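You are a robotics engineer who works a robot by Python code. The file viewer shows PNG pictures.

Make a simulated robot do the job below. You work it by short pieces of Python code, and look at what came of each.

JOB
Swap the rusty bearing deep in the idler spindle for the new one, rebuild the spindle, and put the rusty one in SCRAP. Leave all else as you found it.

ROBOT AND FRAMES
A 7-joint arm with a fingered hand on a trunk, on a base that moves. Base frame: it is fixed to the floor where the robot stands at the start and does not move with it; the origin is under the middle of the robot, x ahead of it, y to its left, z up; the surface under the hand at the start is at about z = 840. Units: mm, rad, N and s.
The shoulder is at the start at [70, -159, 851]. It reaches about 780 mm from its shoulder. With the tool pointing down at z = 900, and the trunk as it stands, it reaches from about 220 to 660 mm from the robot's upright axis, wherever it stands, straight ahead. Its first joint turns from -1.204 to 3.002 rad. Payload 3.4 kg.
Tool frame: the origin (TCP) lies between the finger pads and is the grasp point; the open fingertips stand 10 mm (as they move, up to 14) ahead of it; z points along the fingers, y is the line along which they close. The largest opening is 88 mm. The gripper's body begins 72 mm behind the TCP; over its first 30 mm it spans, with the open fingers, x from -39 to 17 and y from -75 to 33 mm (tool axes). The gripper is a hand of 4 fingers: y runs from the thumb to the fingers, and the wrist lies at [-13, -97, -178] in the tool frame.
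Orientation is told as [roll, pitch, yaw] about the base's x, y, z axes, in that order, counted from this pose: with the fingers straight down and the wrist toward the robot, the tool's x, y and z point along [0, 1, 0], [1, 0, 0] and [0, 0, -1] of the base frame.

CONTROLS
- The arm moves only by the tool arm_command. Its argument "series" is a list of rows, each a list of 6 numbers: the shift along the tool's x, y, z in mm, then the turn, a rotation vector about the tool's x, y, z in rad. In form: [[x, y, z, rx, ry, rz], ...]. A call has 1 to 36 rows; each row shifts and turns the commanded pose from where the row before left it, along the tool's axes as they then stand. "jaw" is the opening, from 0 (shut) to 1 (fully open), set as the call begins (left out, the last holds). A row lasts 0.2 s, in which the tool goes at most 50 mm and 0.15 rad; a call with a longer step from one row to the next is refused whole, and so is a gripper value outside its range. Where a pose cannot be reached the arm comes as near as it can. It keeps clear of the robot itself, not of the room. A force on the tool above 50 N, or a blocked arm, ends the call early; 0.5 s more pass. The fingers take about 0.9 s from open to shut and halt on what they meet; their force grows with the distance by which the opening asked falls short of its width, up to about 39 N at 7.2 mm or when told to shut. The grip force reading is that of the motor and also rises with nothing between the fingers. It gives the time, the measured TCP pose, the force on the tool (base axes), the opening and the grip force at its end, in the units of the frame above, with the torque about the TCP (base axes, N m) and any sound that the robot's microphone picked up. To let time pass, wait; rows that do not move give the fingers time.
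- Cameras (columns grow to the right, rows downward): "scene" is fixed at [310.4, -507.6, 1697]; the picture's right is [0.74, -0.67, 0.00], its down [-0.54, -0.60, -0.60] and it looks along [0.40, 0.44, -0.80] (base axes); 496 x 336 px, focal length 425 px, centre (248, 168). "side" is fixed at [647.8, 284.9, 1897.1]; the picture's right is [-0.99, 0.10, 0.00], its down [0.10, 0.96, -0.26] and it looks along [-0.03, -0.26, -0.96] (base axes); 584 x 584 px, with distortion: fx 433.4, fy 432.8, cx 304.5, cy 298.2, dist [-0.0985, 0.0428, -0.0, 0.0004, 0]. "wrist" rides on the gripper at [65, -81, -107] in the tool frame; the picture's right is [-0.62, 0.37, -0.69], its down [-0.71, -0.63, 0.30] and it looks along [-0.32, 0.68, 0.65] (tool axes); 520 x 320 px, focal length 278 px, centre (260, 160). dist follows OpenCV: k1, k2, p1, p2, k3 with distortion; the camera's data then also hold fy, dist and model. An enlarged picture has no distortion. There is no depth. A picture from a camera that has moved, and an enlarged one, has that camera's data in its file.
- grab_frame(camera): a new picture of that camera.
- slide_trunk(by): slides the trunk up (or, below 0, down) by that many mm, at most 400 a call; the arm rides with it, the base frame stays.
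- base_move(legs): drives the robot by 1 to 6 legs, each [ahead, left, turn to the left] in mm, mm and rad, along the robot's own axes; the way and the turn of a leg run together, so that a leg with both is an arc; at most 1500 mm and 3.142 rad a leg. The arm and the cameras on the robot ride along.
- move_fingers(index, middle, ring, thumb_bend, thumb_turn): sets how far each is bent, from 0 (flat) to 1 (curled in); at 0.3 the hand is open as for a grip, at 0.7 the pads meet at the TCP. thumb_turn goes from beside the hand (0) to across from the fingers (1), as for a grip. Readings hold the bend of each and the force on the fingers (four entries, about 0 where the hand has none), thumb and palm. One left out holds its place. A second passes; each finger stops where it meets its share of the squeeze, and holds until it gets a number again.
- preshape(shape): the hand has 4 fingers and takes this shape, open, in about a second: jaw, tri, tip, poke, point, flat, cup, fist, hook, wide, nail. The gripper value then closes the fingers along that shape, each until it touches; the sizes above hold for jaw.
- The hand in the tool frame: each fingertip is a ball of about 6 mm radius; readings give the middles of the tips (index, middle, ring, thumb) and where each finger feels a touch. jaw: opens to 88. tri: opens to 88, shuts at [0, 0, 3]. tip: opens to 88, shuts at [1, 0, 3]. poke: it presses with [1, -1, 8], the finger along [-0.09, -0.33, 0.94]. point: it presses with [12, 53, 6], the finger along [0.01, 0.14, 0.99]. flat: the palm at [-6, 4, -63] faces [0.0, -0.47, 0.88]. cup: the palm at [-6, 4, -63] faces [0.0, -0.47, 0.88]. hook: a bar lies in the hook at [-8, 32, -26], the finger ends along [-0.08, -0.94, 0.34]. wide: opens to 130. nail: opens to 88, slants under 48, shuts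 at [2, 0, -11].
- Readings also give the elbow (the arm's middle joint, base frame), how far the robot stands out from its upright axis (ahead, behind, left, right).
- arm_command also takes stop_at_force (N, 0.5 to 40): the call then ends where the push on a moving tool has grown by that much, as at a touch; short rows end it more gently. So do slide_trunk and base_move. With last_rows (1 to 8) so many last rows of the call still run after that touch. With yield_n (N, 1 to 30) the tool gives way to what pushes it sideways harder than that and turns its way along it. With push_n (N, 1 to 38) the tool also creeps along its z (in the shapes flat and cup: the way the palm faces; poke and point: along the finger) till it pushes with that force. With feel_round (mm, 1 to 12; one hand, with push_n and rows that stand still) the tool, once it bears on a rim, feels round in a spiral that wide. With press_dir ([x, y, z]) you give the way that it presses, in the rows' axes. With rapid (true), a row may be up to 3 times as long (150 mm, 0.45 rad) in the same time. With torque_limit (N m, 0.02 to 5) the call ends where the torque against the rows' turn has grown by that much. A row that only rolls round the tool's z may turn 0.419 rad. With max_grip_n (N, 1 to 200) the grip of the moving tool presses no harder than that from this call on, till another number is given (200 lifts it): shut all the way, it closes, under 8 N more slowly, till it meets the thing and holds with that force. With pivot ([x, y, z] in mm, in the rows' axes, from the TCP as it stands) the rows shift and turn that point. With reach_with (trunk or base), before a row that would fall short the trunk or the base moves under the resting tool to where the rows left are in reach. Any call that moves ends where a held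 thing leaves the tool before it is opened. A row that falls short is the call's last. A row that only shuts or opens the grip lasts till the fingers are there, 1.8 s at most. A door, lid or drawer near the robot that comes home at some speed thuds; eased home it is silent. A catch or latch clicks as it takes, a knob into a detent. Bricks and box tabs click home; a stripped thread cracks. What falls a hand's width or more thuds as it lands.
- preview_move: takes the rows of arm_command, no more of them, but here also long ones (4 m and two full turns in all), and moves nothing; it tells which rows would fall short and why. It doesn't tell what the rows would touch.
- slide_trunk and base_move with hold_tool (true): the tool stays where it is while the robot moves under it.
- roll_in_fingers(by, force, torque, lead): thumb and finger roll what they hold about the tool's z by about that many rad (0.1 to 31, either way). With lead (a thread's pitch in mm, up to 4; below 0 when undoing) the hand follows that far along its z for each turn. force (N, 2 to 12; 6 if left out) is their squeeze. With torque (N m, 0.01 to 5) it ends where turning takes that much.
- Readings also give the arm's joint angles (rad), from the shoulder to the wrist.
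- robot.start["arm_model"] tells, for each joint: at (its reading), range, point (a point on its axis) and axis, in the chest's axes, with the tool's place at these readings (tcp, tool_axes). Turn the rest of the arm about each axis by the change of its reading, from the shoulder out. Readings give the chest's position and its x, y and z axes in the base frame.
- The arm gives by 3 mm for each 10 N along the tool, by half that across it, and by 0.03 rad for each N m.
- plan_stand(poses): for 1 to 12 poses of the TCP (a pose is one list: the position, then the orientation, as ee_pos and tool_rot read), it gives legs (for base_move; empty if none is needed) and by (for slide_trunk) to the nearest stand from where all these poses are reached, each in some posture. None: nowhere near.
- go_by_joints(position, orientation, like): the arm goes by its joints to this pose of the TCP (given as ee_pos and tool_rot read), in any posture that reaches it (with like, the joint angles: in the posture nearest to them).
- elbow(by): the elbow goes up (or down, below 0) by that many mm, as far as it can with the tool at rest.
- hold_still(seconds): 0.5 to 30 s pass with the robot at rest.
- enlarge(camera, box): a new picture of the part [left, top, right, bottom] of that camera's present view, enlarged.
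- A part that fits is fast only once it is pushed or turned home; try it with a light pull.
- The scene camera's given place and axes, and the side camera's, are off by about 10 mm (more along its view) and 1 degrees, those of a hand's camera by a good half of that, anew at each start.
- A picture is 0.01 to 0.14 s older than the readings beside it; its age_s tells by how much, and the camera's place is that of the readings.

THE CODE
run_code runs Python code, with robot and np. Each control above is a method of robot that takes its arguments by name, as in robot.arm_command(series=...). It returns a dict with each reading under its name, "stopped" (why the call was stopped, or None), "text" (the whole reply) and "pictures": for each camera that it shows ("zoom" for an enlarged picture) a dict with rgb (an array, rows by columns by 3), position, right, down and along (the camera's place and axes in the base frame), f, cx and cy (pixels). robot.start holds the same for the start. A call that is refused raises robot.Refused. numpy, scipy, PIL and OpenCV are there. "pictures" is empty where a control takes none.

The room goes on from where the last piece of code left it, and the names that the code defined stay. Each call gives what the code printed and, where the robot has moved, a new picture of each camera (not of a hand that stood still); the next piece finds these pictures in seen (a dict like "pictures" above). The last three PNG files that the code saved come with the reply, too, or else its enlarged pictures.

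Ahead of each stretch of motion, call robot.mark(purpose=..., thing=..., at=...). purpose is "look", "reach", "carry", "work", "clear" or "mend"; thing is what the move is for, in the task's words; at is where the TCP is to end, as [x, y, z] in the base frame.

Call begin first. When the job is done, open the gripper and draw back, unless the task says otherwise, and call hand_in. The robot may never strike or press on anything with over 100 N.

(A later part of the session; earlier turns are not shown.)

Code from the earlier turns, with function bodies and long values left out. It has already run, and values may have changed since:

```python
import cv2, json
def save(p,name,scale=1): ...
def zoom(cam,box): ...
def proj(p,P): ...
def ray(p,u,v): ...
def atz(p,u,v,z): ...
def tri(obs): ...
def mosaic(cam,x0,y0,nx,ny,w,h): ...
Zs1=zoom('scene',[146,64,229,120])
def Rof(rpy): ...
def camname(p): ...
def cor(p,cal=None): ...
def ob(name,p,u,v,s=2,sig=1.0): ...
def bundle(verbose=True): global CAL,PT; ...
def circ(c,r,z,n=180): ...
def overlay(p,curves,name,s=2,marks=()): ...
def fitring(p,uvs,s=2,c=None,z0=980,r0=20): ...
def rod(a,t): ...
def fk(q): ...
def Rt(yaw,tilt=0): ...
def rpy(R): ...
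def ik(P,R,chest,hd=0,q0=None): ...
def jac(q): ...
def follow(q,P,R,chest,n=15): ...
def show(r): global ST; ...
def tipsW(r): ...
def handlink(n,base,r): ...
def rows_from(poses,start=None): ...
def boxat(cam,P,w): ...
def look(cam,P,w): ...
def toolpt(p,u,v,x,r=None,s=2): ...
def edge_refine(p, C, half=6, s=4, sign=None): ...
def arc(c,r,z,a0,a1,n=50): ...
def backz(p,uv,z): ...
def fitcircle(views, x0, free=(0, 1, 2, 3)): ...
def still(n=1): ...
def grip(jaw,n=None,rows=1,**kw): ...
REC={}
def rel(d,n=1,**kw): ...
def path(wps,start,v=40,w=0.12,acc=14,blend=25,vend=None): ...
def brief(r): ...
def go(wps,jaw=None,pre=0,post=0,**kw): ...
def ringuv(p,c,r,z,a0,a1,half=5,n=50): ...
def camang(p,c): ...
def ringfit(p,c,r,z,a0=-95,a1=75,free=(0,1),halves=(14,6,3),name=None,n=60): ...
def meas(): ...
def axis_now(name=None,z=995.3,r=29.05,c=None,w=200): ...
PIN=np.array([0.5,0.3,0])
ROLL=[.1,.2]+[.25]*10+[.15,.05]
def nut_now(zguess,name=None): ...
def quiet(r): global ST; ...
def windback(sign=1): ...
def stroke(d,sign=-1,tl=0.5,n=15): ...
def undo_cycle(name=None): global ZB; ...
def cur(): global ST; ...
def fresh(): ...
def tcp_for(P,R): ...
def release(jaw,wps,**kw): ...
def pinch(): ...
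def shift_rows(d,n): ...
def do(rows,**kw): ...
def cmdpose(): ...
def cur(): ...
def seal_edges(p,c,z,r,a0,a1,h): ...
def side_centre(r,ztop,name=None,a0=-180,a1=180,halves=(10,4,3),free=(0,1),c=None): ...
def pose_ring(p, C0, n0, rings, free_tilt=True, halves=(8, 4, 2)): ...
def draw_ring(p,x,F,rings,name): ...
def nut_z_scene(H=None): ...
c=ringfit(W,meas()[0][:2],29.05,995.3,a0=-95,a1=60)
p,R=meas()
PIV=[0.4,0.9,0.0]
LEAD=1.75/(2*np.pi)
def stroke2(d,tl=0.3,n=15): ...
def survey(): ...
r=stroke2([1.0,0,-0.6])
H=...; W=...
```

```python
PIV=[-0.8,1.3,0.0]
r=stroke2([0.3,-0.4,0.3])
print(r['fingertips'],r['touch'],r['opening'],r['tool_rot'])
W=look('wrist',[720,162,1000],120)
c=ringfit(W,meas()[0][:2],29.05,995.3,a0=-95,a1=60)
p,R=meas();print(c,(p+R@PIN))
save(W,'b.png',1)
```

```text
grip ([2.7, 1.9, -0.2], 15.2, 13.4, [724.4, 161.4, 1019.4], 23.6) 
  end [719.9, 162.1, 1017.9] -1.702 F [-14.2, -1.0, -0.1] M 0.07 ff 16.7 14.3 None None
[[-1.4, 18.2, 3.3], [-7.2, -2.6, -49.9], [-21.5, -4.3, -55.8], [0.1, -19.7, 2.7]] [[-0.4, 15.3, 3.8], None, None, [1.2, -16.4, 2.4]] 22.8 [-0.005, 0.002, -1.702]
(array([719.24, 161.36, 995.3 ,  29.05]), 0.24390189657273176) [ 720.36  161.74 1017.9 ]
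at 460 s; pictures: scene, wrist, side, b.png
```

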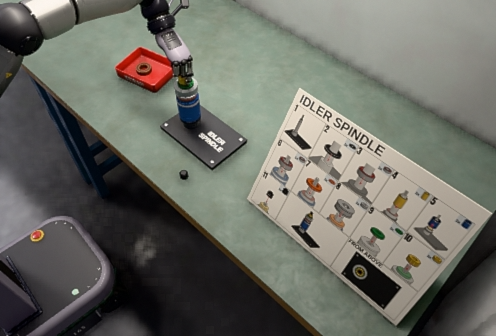

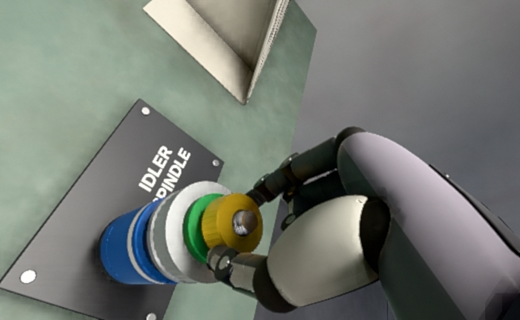

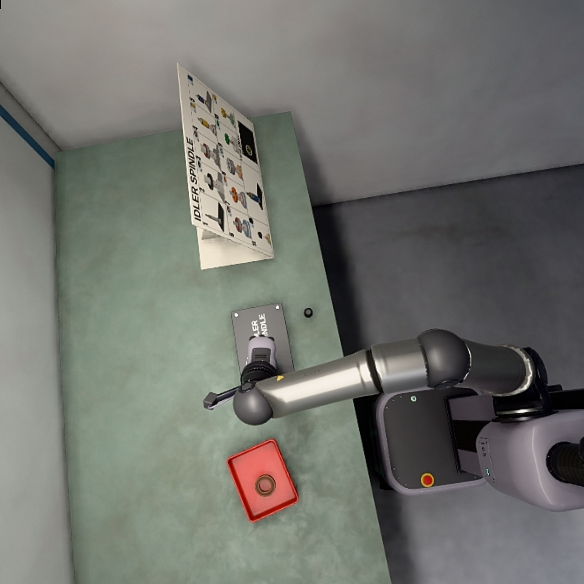

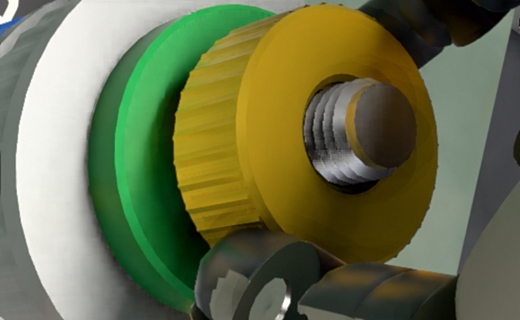

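```python
windback(sign=-1)
z,e,H,W=survey()
PIV=[2.2,0.3,0.0]
p,R=meas()
d=np.r_[np.array([724.0,161.2])-p[:2],(z+10.3)-p[2]]
print('d',d)
assert np.linalg.norm(d)<4
r=stroke2(d)
```

```text
nut z 1008.5 tcp [ 723.7  161.4 1019.6] err [ 1.67 -0.98] 0.2
d [ 0.3 -0.2 -0.8]
  grip ([2.3, -0.1, -0.3], 12.7, 12.3, [725.3, 160.4, 1016.5], 26.9) 
  end [715.8, 161.9, 1015.9] -1.693 F [-6.4, 1.4, -0.2] M 0.04 ff 13.0 13.5 None None
at 470 s; pictures: scene, wrist, side, 889_zoom.png, 891_zoom.png
```

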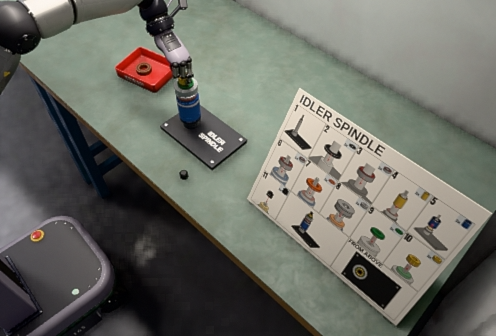

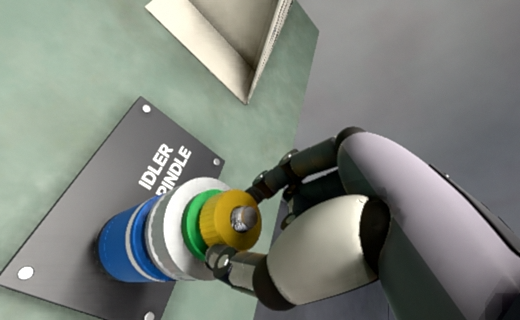

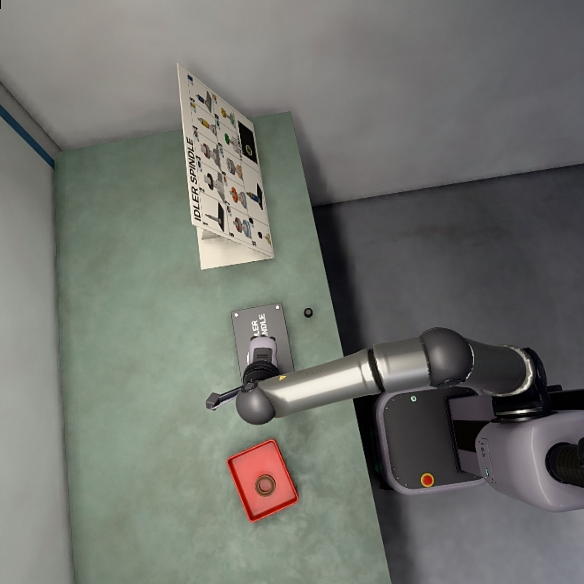

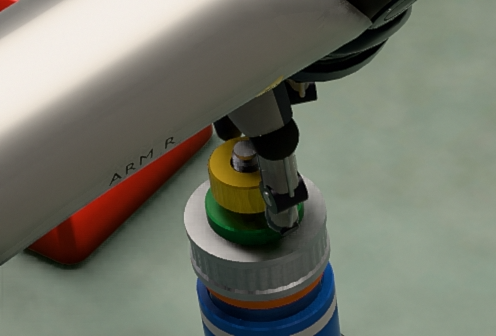

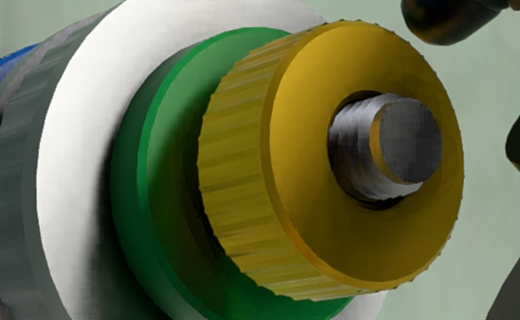

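```python
print(ST['fingertips'],ST['touch'],ST['opening'],ST['tool_rot'],ST['moment'])
W=look('wrist',[720,162,1000],120)
c=ringfit(W,meas()[0][:2],29.05,995.3,a0=-95,a1=60)
p,R=meas();print(c,(p+R@PIN))
print('nut in tool',R.T@(np.r_[c[0][:2],p[2]]-p))
print('cmd',cmdpose())
S=look('side',[720,162,1010],120)
save(W,'b.png',1);save(S,'c.png',1)
```

```text
[[0.7, 18.4, 3.4], [-6.6, -2.4, -48.7], [-21.0, -4.0, -54.6], [1.0, -19.4, 2.0]] [[2.3, 14.5, 3.3], None, None, [2.5, -16.4, 2.3]] 26.3 [-0.007, 0.003, -1.693] [-0.01, -0.01, 0.04]
(array([713.41, 161.8 , 995.3 ,  29.05]), 0.2520871907372211) [ 716.26  161.54 1015.9 ]
nut in tool [-2.36  0.39  0.02]
cmd (array([ 720.55,  162.74, 1016.06]), array([[ 0.99, -0.13, -0.  ],
       [-0.13, -0.99,  0.  ],
       [-0.  , -0.  , -1.  ]]), np.float64(1.096066261445003))
at 470 s; pictures: scene, wrist, side, b.png, c.png
```

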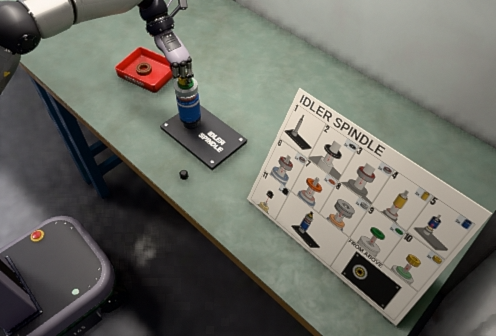

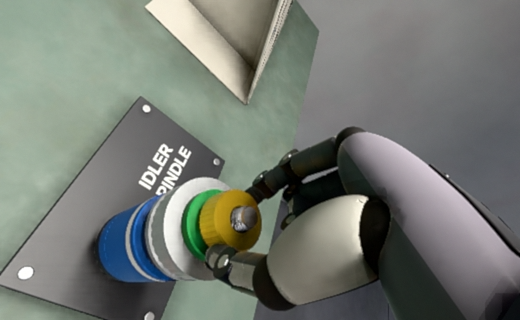

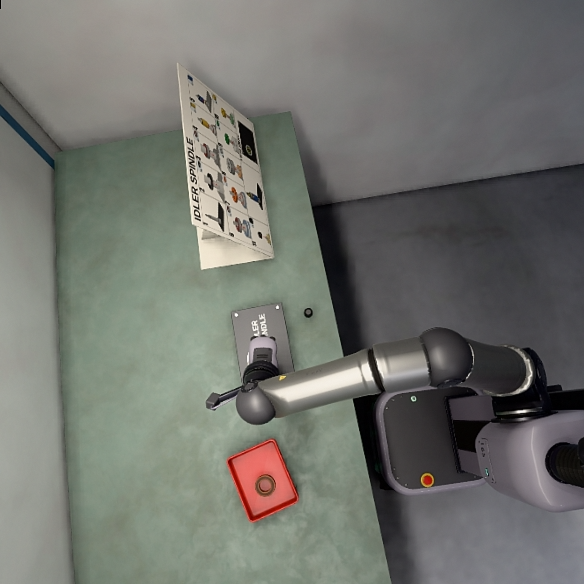

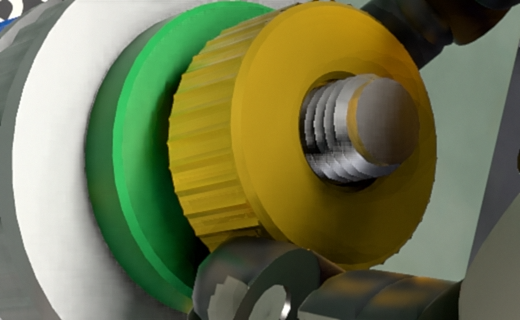

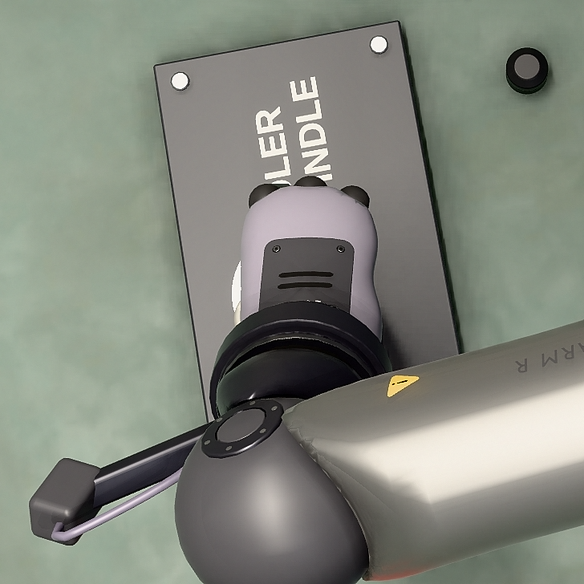

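```python
Z=zoom('scene',[146,64,229,120])
def arr(p): return np.asarray(p['rgb']).astype(np.uint8)
from PIL import Image
Image.fromarray(np.vstack([arr(Zs1),arr(Z)])).save('a.png')
s0=robot.start['pictures']
g=robot.grab_frame(camera='scene')['pictures']['scene'];g2=robot.grab_frame(camera='side')['pictures']['side']
def crop(im,b,s=5): return cv2.resize(arr(im)[b[1]:b[3],b[0]:b[2]],None,fx=s,fy=s,interpolation=cv2.INTER_CUBIC)
b=[150,70,260,190]
Image.fromarray(np.hstack([crop(s0['scene'],b),crop(g,b)])).save('b.png')
b=[215,290,325,410]
Image.fromarray(np.hstack([crop(s0['side'],b),crop(g2,b)])).save('c.png')
print(ST['robot x, y, heading'],ST['chest position'])
```

```text
[161.4, 429.2, -0.001] [156.3, 425.2, 1064.7]
at 470 s; pictures: a.png, b.png, c.png
```

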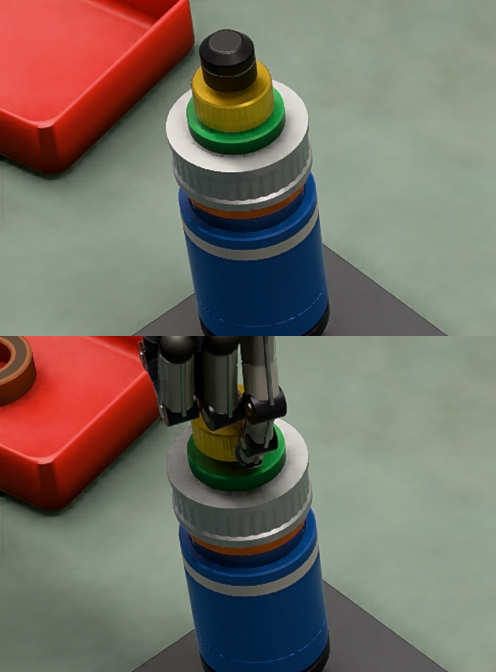

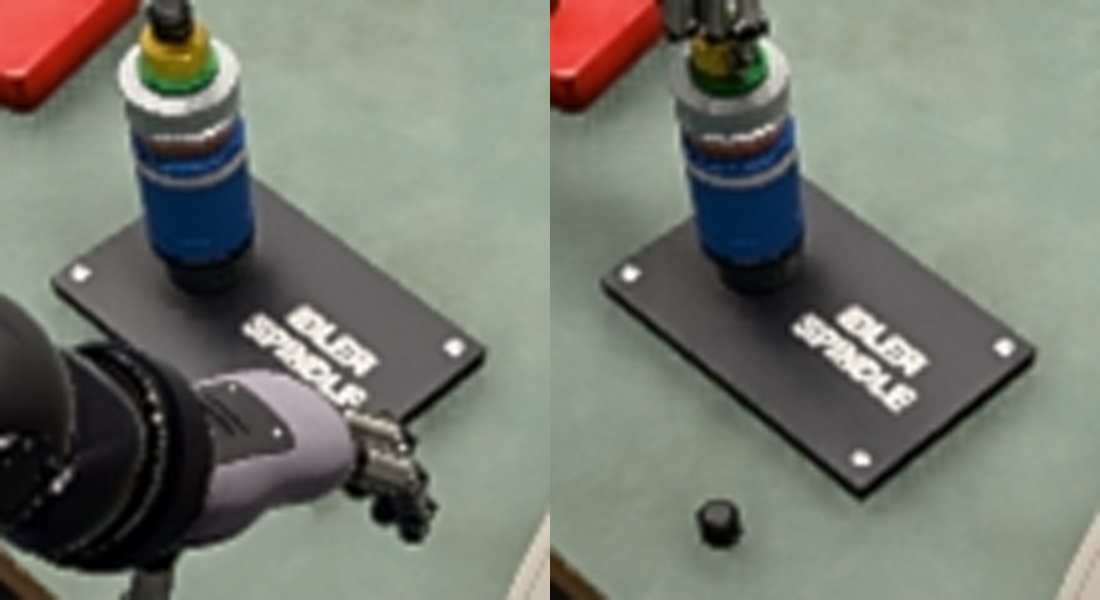

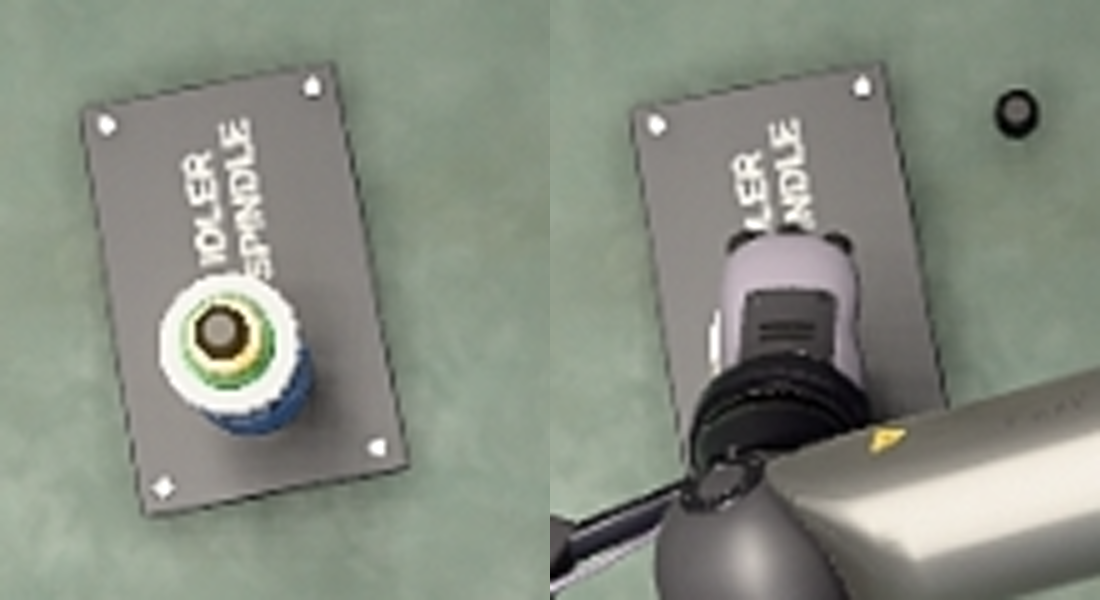

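```python
r=quiet(robot.arm_command(series=still(2),jaw=46/88))
print(r['ee_pos'],r['tool_rot'],r['contact_force'],r['moment'],r['joint angles'])
W=look('wrist',[720,162,1000],120)
c=ringfit(W,meas()[0][:2],29.05,995.3,a0=-95,a1=60)
p,R=meas();print(c,(p+R@PIN),'cmd',cmdpose()[0])
r=quiet(robot.arm_command(series=[[0,0,0,0,0,-a] for a in ROLL],pivot=PIV))
print(r['ee_pos'],r['tool_rot'],r['contact_force'],r['moment'],r['joint angles'],'cmd',cmdpose()[0])
z,e,H,W=survey()
```

```text
[719.2, 162.3, 1015.1] [-0.007, 0.004, -1.693] [0.3, 0.1, -0.5] [0.0, 0.0, 0.03] [2.417, 0.155, 0.204, 1.178, -0.883, -1.48, 1.948]
(array([717.95, 162.36, 995.3 ,  29.05]), 0.2574349956329893) [ 719.66  161.94 1015.1 ] cmd [ 720.54  162.61 1016.  ]
[725.1, 160.5, 1016.4] [0.002, -0.002, 1.306] [0.8, -0.8, 0.2] [-0.01, 0.02, 0.0] [2.112, 0.785, 0.963, 0.908, -0.531, -1.461, -1.297] cmd [ 724.99  160.94 1016.05]
  nut z 1007.3 tcp [ 725.1  160.5 1016.4] err [ 2.05 -1.87] 0.18
at 475 s; pictures: scene, wrist, side, 909_zoom.png, 920_zoom.png, 922_zoom.png
```

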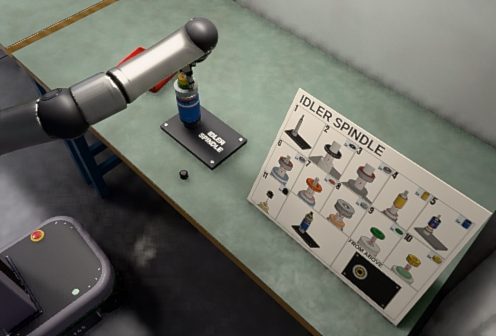

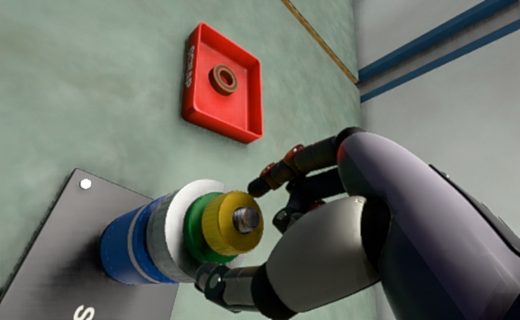

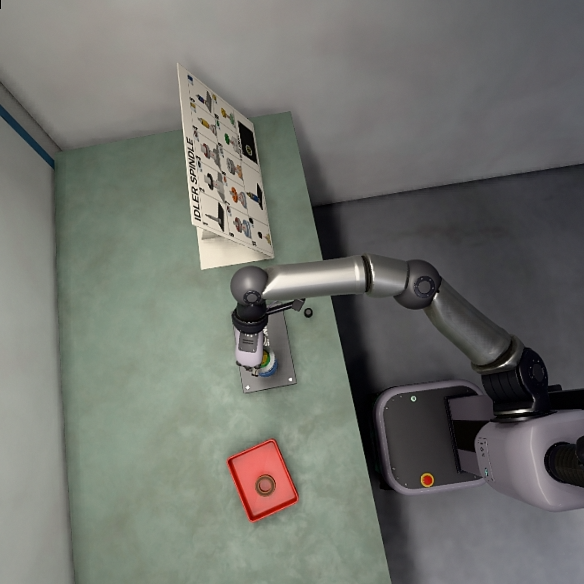

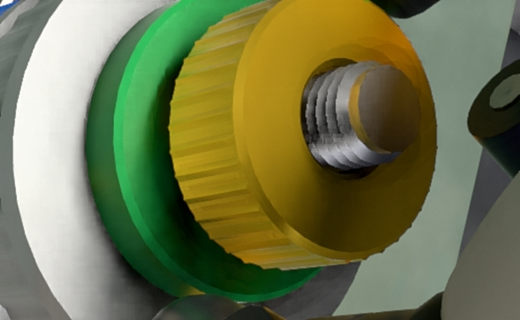

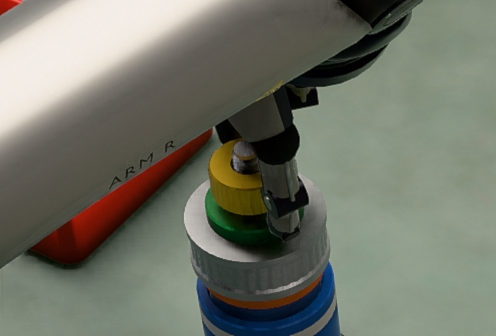

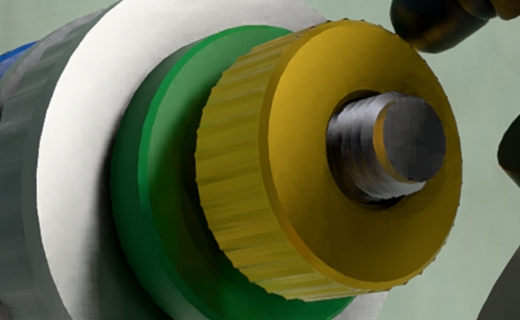

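```python
def dto(T):
    p,R=cur();d=np.array(T,float)-p;assert np.linalg.norm(d)<6,d;return d
r=stroke2(dto([724.6,160.7,1017.0]))
if not r['stopped']:
    windback(sign=-1)
    z,e,H,W=survey()
    r=stroke2(dto([724.6,160.7,1016.5]))
```

```text
grip ([1.7, 0.5, -0.1], 12.2, 10.6, [723.9, 162.3, 1016.8], 26.5) 
  end [718.6, 162.7, 1015.4] -1.697 F [-4.3, -1.7, -0.4] M 0.01 ff 14.6 13.1 None None
  nut z 1006.6 tcp [ 724.1  160.9 1016.5] err [ 1.19 -0.27] 0.2
  grip ([1.2, 1.3, -0.5], 16.0, 14.8, [725.2, 161.1, 1016.7], 22.2) 
  end [718.1, 162.8, 1015.7] -1.695 F [-2.3, -0.7, -0.1] M 0.02 ff 15.6 14.7 None None
at 491 s; pictures: scene, wrist, side, 932_zoom.png, 934_zoom.png
```

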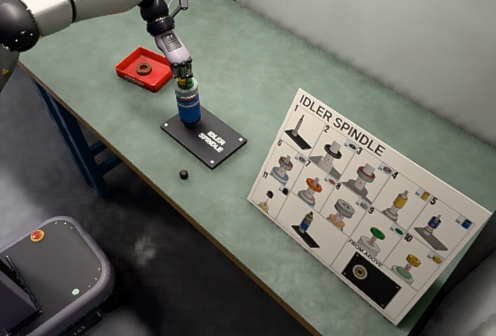

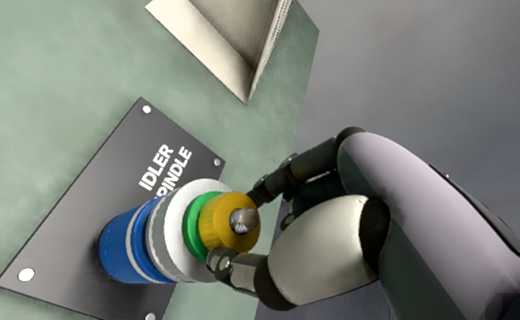

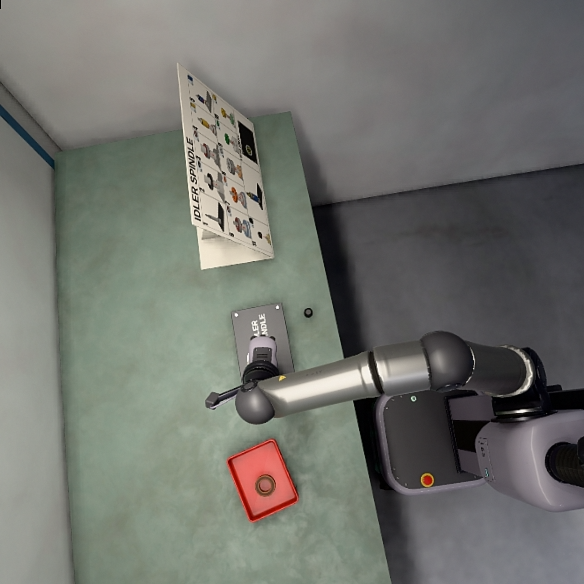

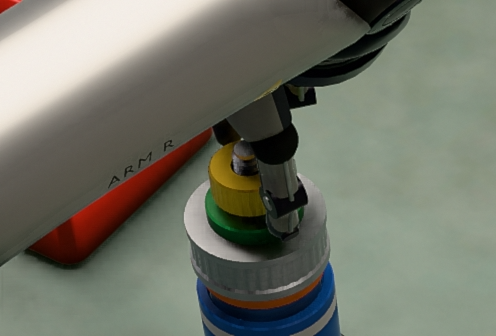

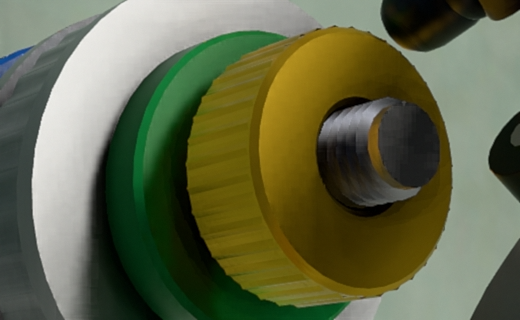

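```python
windback(sign=-1)
z,e,H,W=survey()
r=stroke2(dto([724.6,160.7,1016.3]),tl=0.3,n=18)
print(r['text'])
```

```text
nut z 1006.2 tcp [ 723.4  161.3 1016.5] err [ 1.77 -0.6 ] 0.23
  grip ([1.4, 0.7, -0.3], 13.7, 12.9, [723.3, 161.4, 1015.9], 26.5) 
  end [720.0, 161.8, 1015.6] -1.696 F [-3.8, -1.5, 0.7] M 0.02 ff 17.5 16.3 None None
time: 500.1
ee_pos: [720.0, 161.8, 1015.6]
tool_rot: [-0.001, 0.006, -1.696]
contact_force: [-3.8, -1.5, 0.7]
moment: [0.02, 0.03, 0.02]
opening: 22.5
grasp_force: 17.7
shape: tip
bend: [0.59, 1.0, 1.0, 0.58, 1.0]
finger forces: [17.5, 0.0, 0.1, 0.0, 16.3, 0.0]
fingertips: [[-0.2, 17.8, 2.6], [-7.5, -1.1, -48.5], [-20.2, -2.6, -55.0], [1.5, -19.8, 2.7]]
touch: [[-0.7, 14.0, 3.1], -, -, [1.6, -16.1, 3.2]]
joint angles: [2.421, 0.127, 0.162, 1.176, -0.84, -1.459, 1.934]
elbow: [429.5, 235.1, 1256.4]
joints allow a turn about the tool's z of: [0.698, -3.491]
trunk travel left (down, up): [-688.0, 152.0]
robot x, y, heading: [161.5, 429.1, -0.001]
stands out: [659.0, 242.0, 254.0, 304.0]
chest position: [158.2, 425.8, 1065.1]
chest axes: [[1.0, -0.0009, -0.0004], [0.0009, 1.0, 0.0011], [0.0004, -0.0011, 1.0]]
stops so far: 1, the hardest at 58 N
at 500 s; pictures: scene, wrist, side, 944_zoom.png, 946_zoom.png
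```

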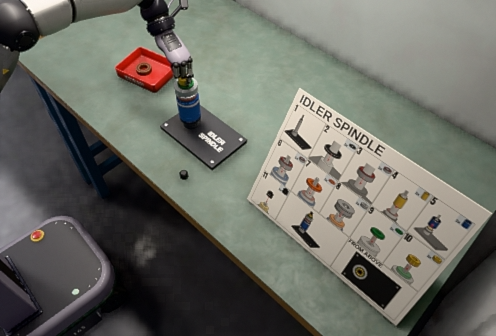

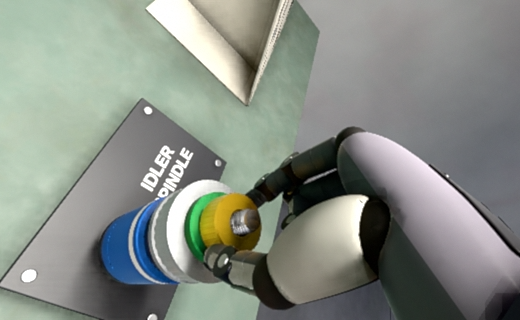

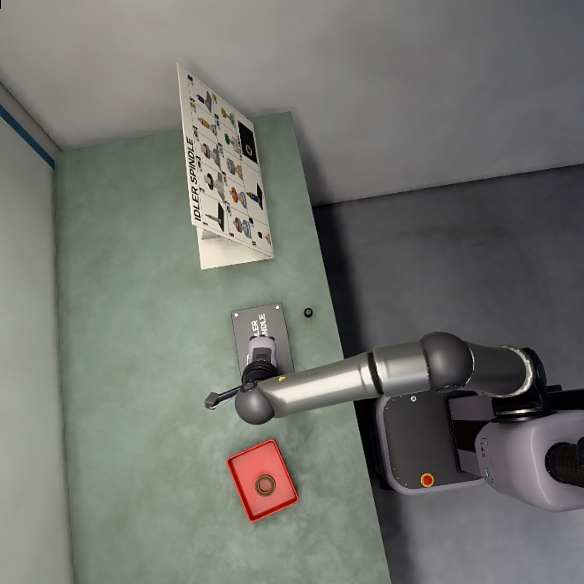

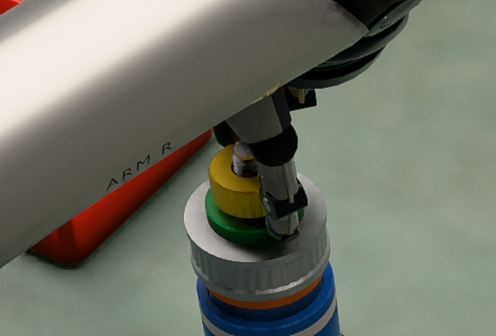

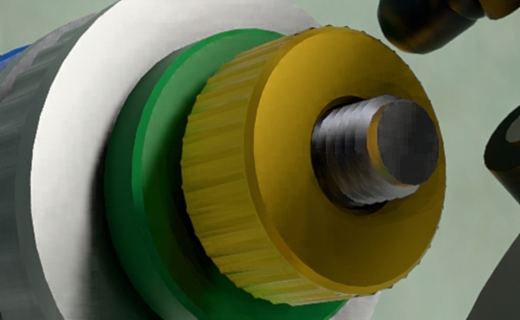

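```python
windback(sign=-1)
z,e,H,W=survey()
r=stroke2(dto([724.6,160.7,1016.0]),tl=0.3,n=18)
print(r['text'])
```

```text
nut z 1005.5 tcp [ 725.7  161.2 1016.9] err [ 1.56 -1.17] 0.25
  grip ([2.8, 0.8, 0.6], 18.5, 17.1, [724.1, 162.0, 1016.3], 22.5) 
  end [716.2, 161.3, 1016.3] -1.699 F [-7.0, -1.2, -0.6] M 0.05 ff 18.2 16.8 None None
time: 510.0
ee_pos: [716.2, 161.3, 1016.3]
tool_rot: [-0.006, 0.001, -1.699]
contact_force: [-7.0, -1.2, -0.6]
moment: [-0.03, 0.02, 0.05]
opening: 22.1
grasp_force: 17.4
shape: tip
bend: [0.59, 1.0, 1.0, 0.57, 0.98]
finger forces: [18.2, 0.0, 0.0, 0.0, 16.8, 0.1]
fingertips: [[3.1, 17.1, 4.1], [-7.1, -1.9, -49.9], [-20.7, -2.8, -54.8], [4.2, -20.1, 1.9]]
touch: [[2.4, 15.6, 3.6], -, -, [4.3, -15.7, 2.5]]
joint angles: [2.421, 0.119, 0.152, 1.18, -0.827, -1.461, 1.93]
elbow: [431.7, 238.1, 1254.8]
joints allow a turn about the tool's z of: [0.698, -3.491]
trunk travel left (down, up): [-688.0, 152.0]
robot x, y, heading: [161.4, 429.2, -0.001]
stands out: [657.0, 242.0, 254.0, 303.0]
chest position: [156.4, 425.6, 1065.9]
chest axes: [[1.0, -0.0009, 0.0009], [0.0009, 1.0, 0.0011], [-0.0009, -0.0011, 1.0]]
stops so far: 1, the hardest at 58 N
at 510 s; pictures: scene, wrist, side, 956_zoom.png, 958_zoom.png
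```

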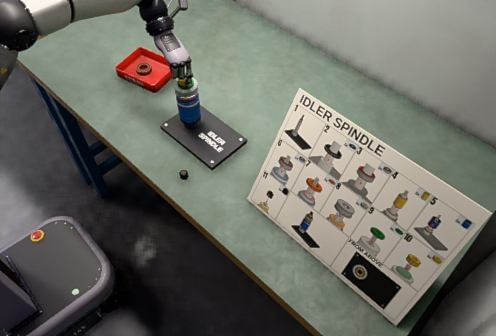

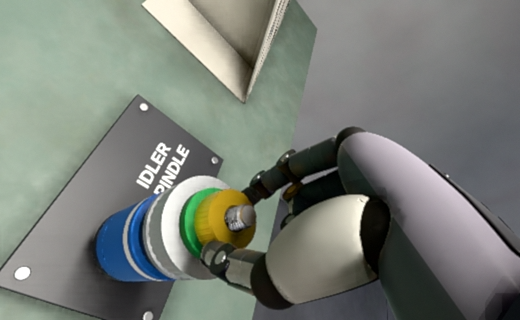

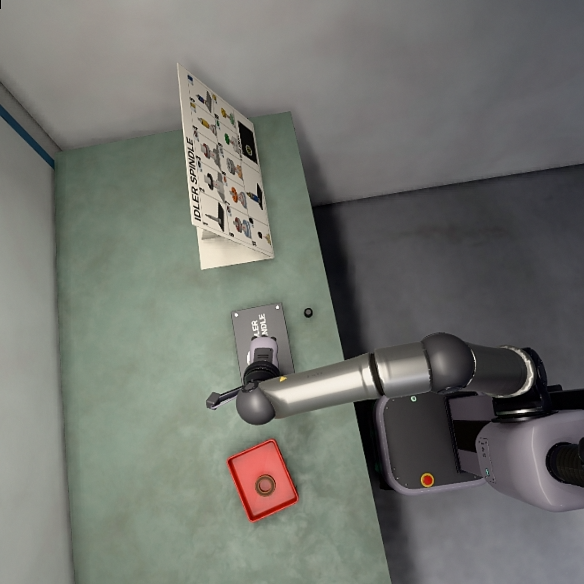

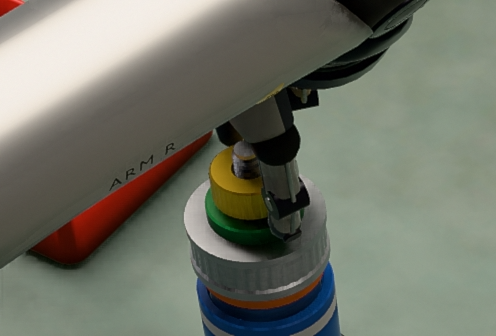

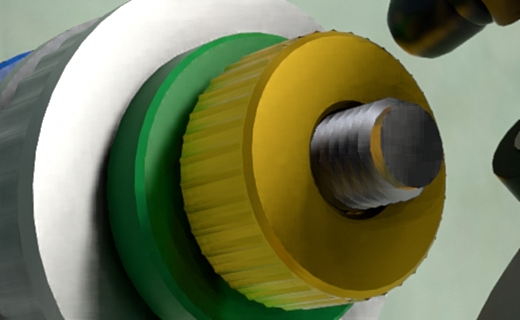

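```python
windback(sign=-1)
z,e,H,W=survey()
PIV=[1.7,0.4,0.0]
r=stroke2(dto([724.6,160.5,1015.6]),tl=0.3,n=18)
print(r['text'])
```

```text
nut z 1004.9 tcp [ 724.4  160.7 1015.8] err [ 1.29 -0.46] 0.26
  grip ([1.7, 2.9, -0.8], 17.8, 15.9, [725.1, 161.6, 1014.6], 21.0) 
  end [716.5, 150.5, 1014.0] -1.708 F [-8.3, -18.7, -0.1] M 0.1 ff 17.4 15.1 None None
time: 521.0
ee_pos: [716.5, 150.5, 1014.0]
tool_rot: [-0.003, -0.008, -1.708]
contact_force: [-8.3, -18.7, -0.1]
moment: [-0.05, -0.07, 0.1]
opening: 8.6
grasp_force: 18.1
shape: tip
bend: [0.7, 1.0, 1.0, 0.67, 1.0]
finger forces: [17.4, 0.1, 0.0, 0.0, 15.1, 0.0]
fingertips: [[1.2, 6.8, 2.3], [-7.1, -2.4, -49.2], [-21.8, -4.3, -55.4], [-10.4, 4.5, -4.5]]
touch: [[0.6, 4.3, 2.4], -, -, [-10.3, -2.9, -0.5]]
joint angles: [2.419, 0.112, 0.129, 1.176, -0.824, -1.452, 1.929]
elbow: [431.3, 239.2, 1256.5]
joints allow a turn about the tool's z of: [0.698, -3.316]
trunk travel left (down, up): [-688.0, 152.0]
robot x, y, heading: [161.4, 429.0, -0.001]
stands out: [659.0, 242.0, 254.0, 309.0]
chest position: [158.0, 420.1, 1065.9]
chest axes: [[1.0, -0.0014, 0.0006], [0.0014, 1.0, 0.0056], [-0.0006, -0.0056, 1.0]]
stops so far: 1, the hardest at 58 N
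at 521 s; pictures: scene, wrist, side, 968_zoom.png, 970_zoom.png
```

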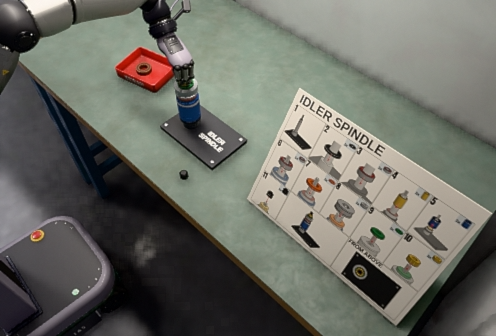

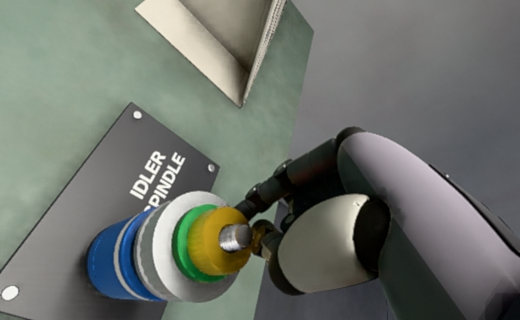

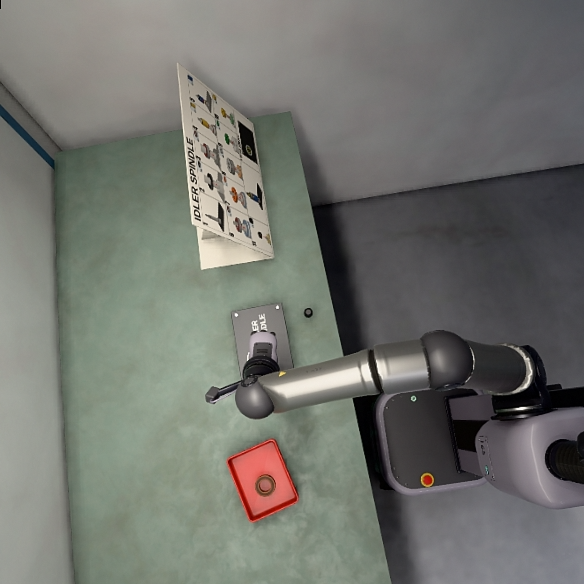

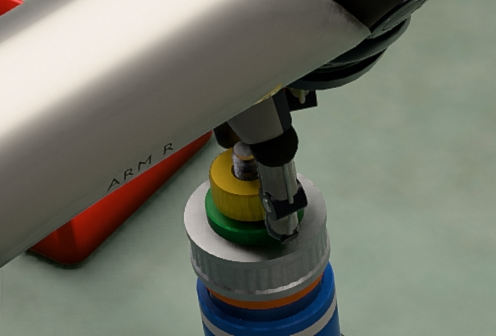

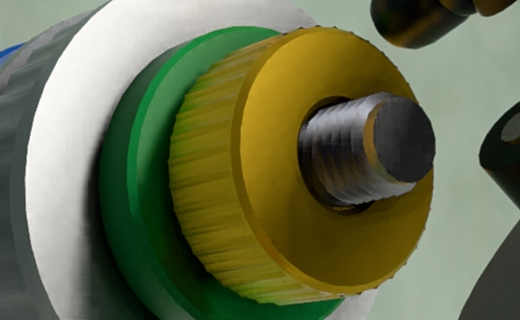

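```python
W=look('wrist',[720,162,1010],200)
c=ringfit(look('wrist',[720,162,1000],140),[718,156],29.05,995.3,a0=-95,a1=60)
p,R=meas();print(c,p)
print('nut in tool',R.T@(np.r_[c[0][:2],p[2]]-p))
try: print('cmd',cmdpose())
except Exception as ex: print(ex)
H=look('scene',[720,162,1020],83)
save(W,'b.png',2);save(H,'a.png',2)
print(REC.keys() if hasattr(REC,'keys') else len(REC))
```

```text
(array([716.64, 155.35, 995.3 ,  29.05]), 0.25495432852605937) [ 716.5  150.5 1014. ]
nut in tool [-0.52 -4.82 -0.04]
cmd (array([ 721.63,  161.84, 1014.48]), array([[ 0.99, -0.13, -0.  ],
       [-0.13, -0.99,  0.  ],
       [-0.  , -0.  , -1.  ]]), np.float64(1.0626591342636402))
dict_keys(['cap_shaft', 'cap_table', 'nut_free', 'nut_table', 'green_shaft', 'pulley_shaft', 'pulley_shaft_cmd', 'pulley_table', 'pulley_table_cmd', 'orange_shaft', 'orange_table', 'orange_table_cmd', 'housing_shaft', 'housing_shaft_cmd', 'housing_table', 'housing_table_cmd', 'sleeve_shaft', 'sleeve_shaft_cmd', 'sleeve_table', 'sleeve_table_cmd', 'bearing_shaft', 'bearing_shaft_cmd'])
at 521 s; pictures: scene, wrist, side, b.png, a.png
```

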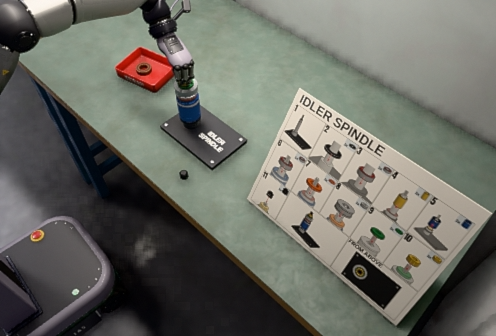

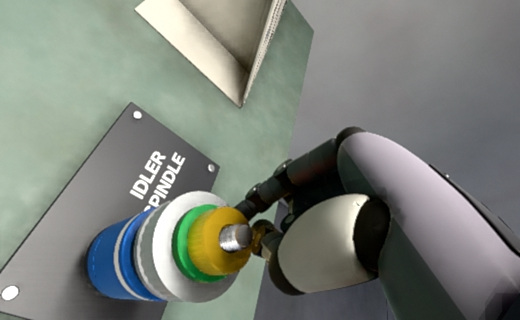

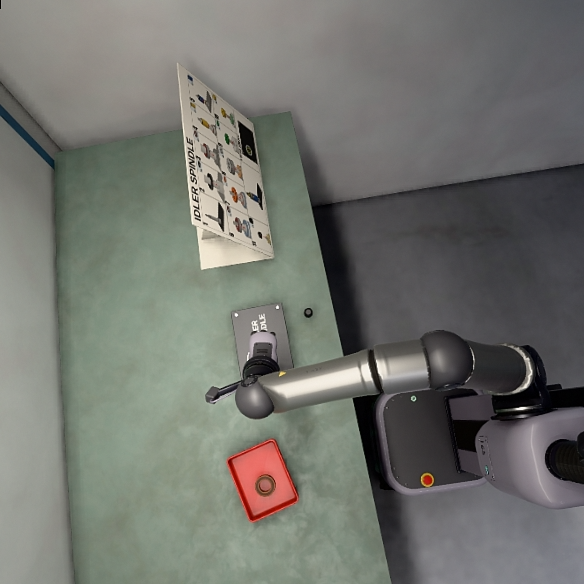

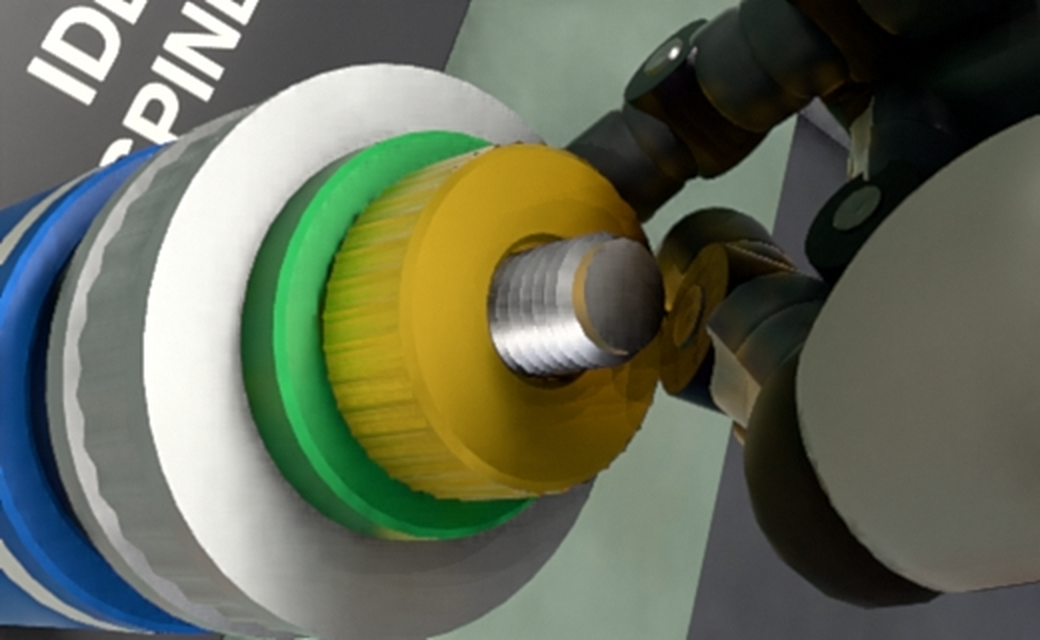

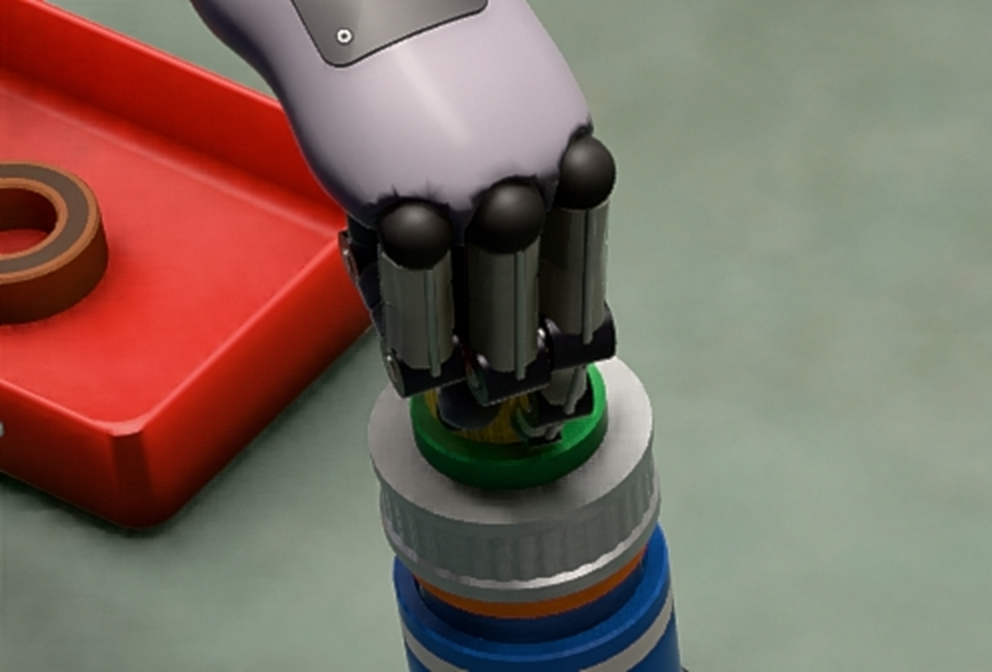

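```python
print(REC['cap_shaft'],REC['cap_table'])
robot.mark(purpose='mend',thing='yellow knurled nut',at=[716,156,1046])
p,R=cmdpose()[:2]
wps=[(np.array([714,151,1018.]),None),(np.array([714,151,1030.]),None),(np.array([717,157,1047.]),None)]
rows=rows_from(path(wps,(p,R),v=14,acc=6,blend=6),(p,R))
print(len(rows))
r=do(rows)
print(r['fingertips'],r['finger forces'])
```

```text
{'stopped': None, 'text': "time: 13.1\nee_pos: [719.7, 161.7, 1030.2]\ntool_rot: [-0.003, -0.005, 0.0]\ncontact_force: [1.5, -1.4, 0.6]\nmean force: [0.61, -0.09, 0.07]\nmoment: [0.0, -0.05, -0.04]\nopening: 18.3\ngrasp_force: 15.1\nshape: tip\nbend: [0.62, 0.95, 0.97, 0.62, 1.0]\nfinger forces: [14.7, 0.0, 0.1, 0.1, 13.4, 0.1]\nfingertips: [[1.5, 15.6, 3.6], [-7.4, -3.5, -41.9], [-21.2, -5.4, -49.0], [0.4, -13.9, 1.7]]\ntouch: [[1.0, 12.0, 3.7], -, -, [0.4, -9.4, 1.8]]\njoint angles: [2.791, 0.56, 0.141, 1.614, -0.77, -0.623, 0.25]\nelbow: [335.3, 124.8, 1273.3]\njoints allow a turn about the tool's z of: [2.269, -1.571]\ntrunk travel left (down, up): [-683.0, 157.0]\nrobot x, y, heading: [157.6, 426.2, 0.004]\nstands out: [599.0, 242.0, 254.0, 372.0]\nchest position: [159.0, 425.4, 1060.3]\nchest axes: [[1.0, 0.003, -0.0009], [-0.003, 1.0, 0.0016], [0.0009, -0.0015, 1.0]]", 'time': 13.1, 'ee_pos': [719.7, 161.7, 1030.2], 'tool_rot': [-0.003, -0.005, 0.0], 'contact_force': [1.5, -1.4, 0.6], 'mean force': [0.61, -0.09, 0.07], 'moment': [0.0, -0.05, -0.04], 'opening': 18.3, 'grasp_force': 15.1, 'shape': 'tip', 'bend': [0.62, 0.95, 0.97, 0.62, 1.0], 'finger forces': [14.7, 0.0, 0.1, 0.1, 13.4, 0.1], 'fingertips': [[1.5, 15.6, 3.6], [-7.4, -3.5, -41.9], [-21.2, -5.4, -49.0], [0.4, -13.9, 1.7]], 'touch': [[1.0, 12.0, 3.7], None, None, [0.4, -9.4, 1.8]], 'joint angles': [2.791, 0.56, 0.141, 1.614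, -0.77, -0.623, 0.25], 'elbow': [335.3, 124.8, 1273.3], "joints allow a turn about the tool's z of": [2.269, -1.571], 'trunk travel left (down, up)': [-683.0, 157.0], 'robot x, y, heading': [157.6, 426.2, 0.004], 'stands out': [599.0, 242.0, 254.0, 372.0], 'chest position': [159.0, 425.4, 1060.3], 'chest axes': [[1.0, 0.003, -0.0009], [-0.003, 1.0, 0.0016], [0.0009, -0.0015, 1.0]]} {'stopped': "stopped in row 8: the force on the tool changed by as much as was asked; the commanded pose now lies on the row's line, as far along as the tool got", 'text': "time: 20.2\nee_pos: [603.5, 39.1, 850.5]\ntool_rot: [-0.004, 0.004, 0.0]\ncontact_force: [0.3, 0.2, 1.8]\nmoment: [0.03, -0.05, -0.03]\nopening: 15.9\ngrasp_force: 14.8\nshape: tip\nbend: [0.63, 1.0, 1.0, 0.62, 1.0]\nfinger forces: [15.0, 0.1, 0.0, 0.1, 13.6, 0.0]\nfingertips: [[2.1, 13.3, 2.7], [-7.3, -1.7, -49.2], [-21.6, -4.4, -55.4], [2.2, -14.3, 1.7]]\ntouch: [[2.9, 11.1, 2.1], -, -, [2.5, -10.9, 1.4]]\njoint angles: [2.532, 1.815, 0.656, 1.943, -1.899, -1.049, 0.25]\nelbow: [217.1, -8.6, 1004.1]\njoints allow a turn about the tool's z of: [3.84, -2.967]\ntrunk travel left (down, up): [-682.0, 158.0]\nrobot x, y, heading: [157.5, 426.2, 0.004]\nstands out: [482.0, 242.0, 254.0, 498.0]\nchest position: [157.3, 425.1, 1058.5]\nchest axes: [[1.0, 0.003, 0.0001], [-0.003, 1.0, 0.0016], [-0.0001, -0.0016, 1.0]]\nstopped in row 8: the force on the tool changed by as much as was asked; the commanded pose now lies on the row's line, as far along as the tool got", 'time': 20.2, 'ee_pos': [603.5, 39.1, 850.5], 'tool_rot': [-0.004, 0.004, 0.0], 'contact_force': [0.3, 0.2, 1.8], 'moment': [0.03, -0.05, -0.03], 'opening': 15.9, 'grasp_force': 14.8, 'shape': 'tip', 'bend': [0.63, 1.0, 1.0, 0.62, 1.0], 'finger forces': [15.0, 0.1, 0.0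, 0.1, 13.6, 0.0], 'fingertips': [[2.1, 13.3, 2.7], [-7.3, -1.7, -49.2], [-21.6, -4.4, -55.4], [2.2, -14.3, 1.7]], 'touch': [[2.9, 11.1, 2.1], None, None, [2.5, -10.9, 1.4]], 'joint angles': [2.532, 1.815, 0.656, 1.943, -1.899, -1.049, 0.25], 'elbow': [217.1, -8.6, 1004.1], "joints allow a turn about the tool's z of": [3.84, -2.967], 'trunk travel left (down, up)': [-682.0, 158.0], 'robot x, y, heading': [157.5, 426.2, 0.004], 'stands out': [482.0, 242.0, 254.0, 498.0], 'chest position': [157.3, 425.1, 1058.5], 'chest axes': [[1.0, 0.003, 0.0001], [-0.003, 1.0, 0.0016], [-0.0001, -0.0016, 1.0]], 'stopped in row 8': "the force on the tool changed by as much as was asked; the commanded pose now lies on the row's line, as far along as the tool got"}
6
t 522.3 stop: stopped in row 5: the held thing left the tool; the commanded pose is now the measured one | pos [714.2, 149.3, 1030.9] rot [0.007, -0.004, -1.704] F [0.2, 0.6, 6.7] M [0.04, -0.04, -0.02] open 3.9 grip 17.8
   q [2.463, 0.124, 0.113, 1.189, -0.817, -1.452, 1.901] tips [3.9, -10.8, -3.5] [-3.9, 2.8, -3.1] ff [11.6, 0.1, 0.1, 0.1, 0.1, 0.0] ['touch: [[3.7, -6.8, -2.3], -, -, -]', 'stops so far: 1, the hardest at 58 N']
[[3.9, -10.8, -3.5], [-7.1, -2.4, -49.2], [-21.8, -4.3, -55.4], [-3.9, 2.8, -3.1]] [11.6, 0.1, 0.1, 0.1, 0.1, 0.0]
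at 522 s; pictures: scene, wrist, side
```

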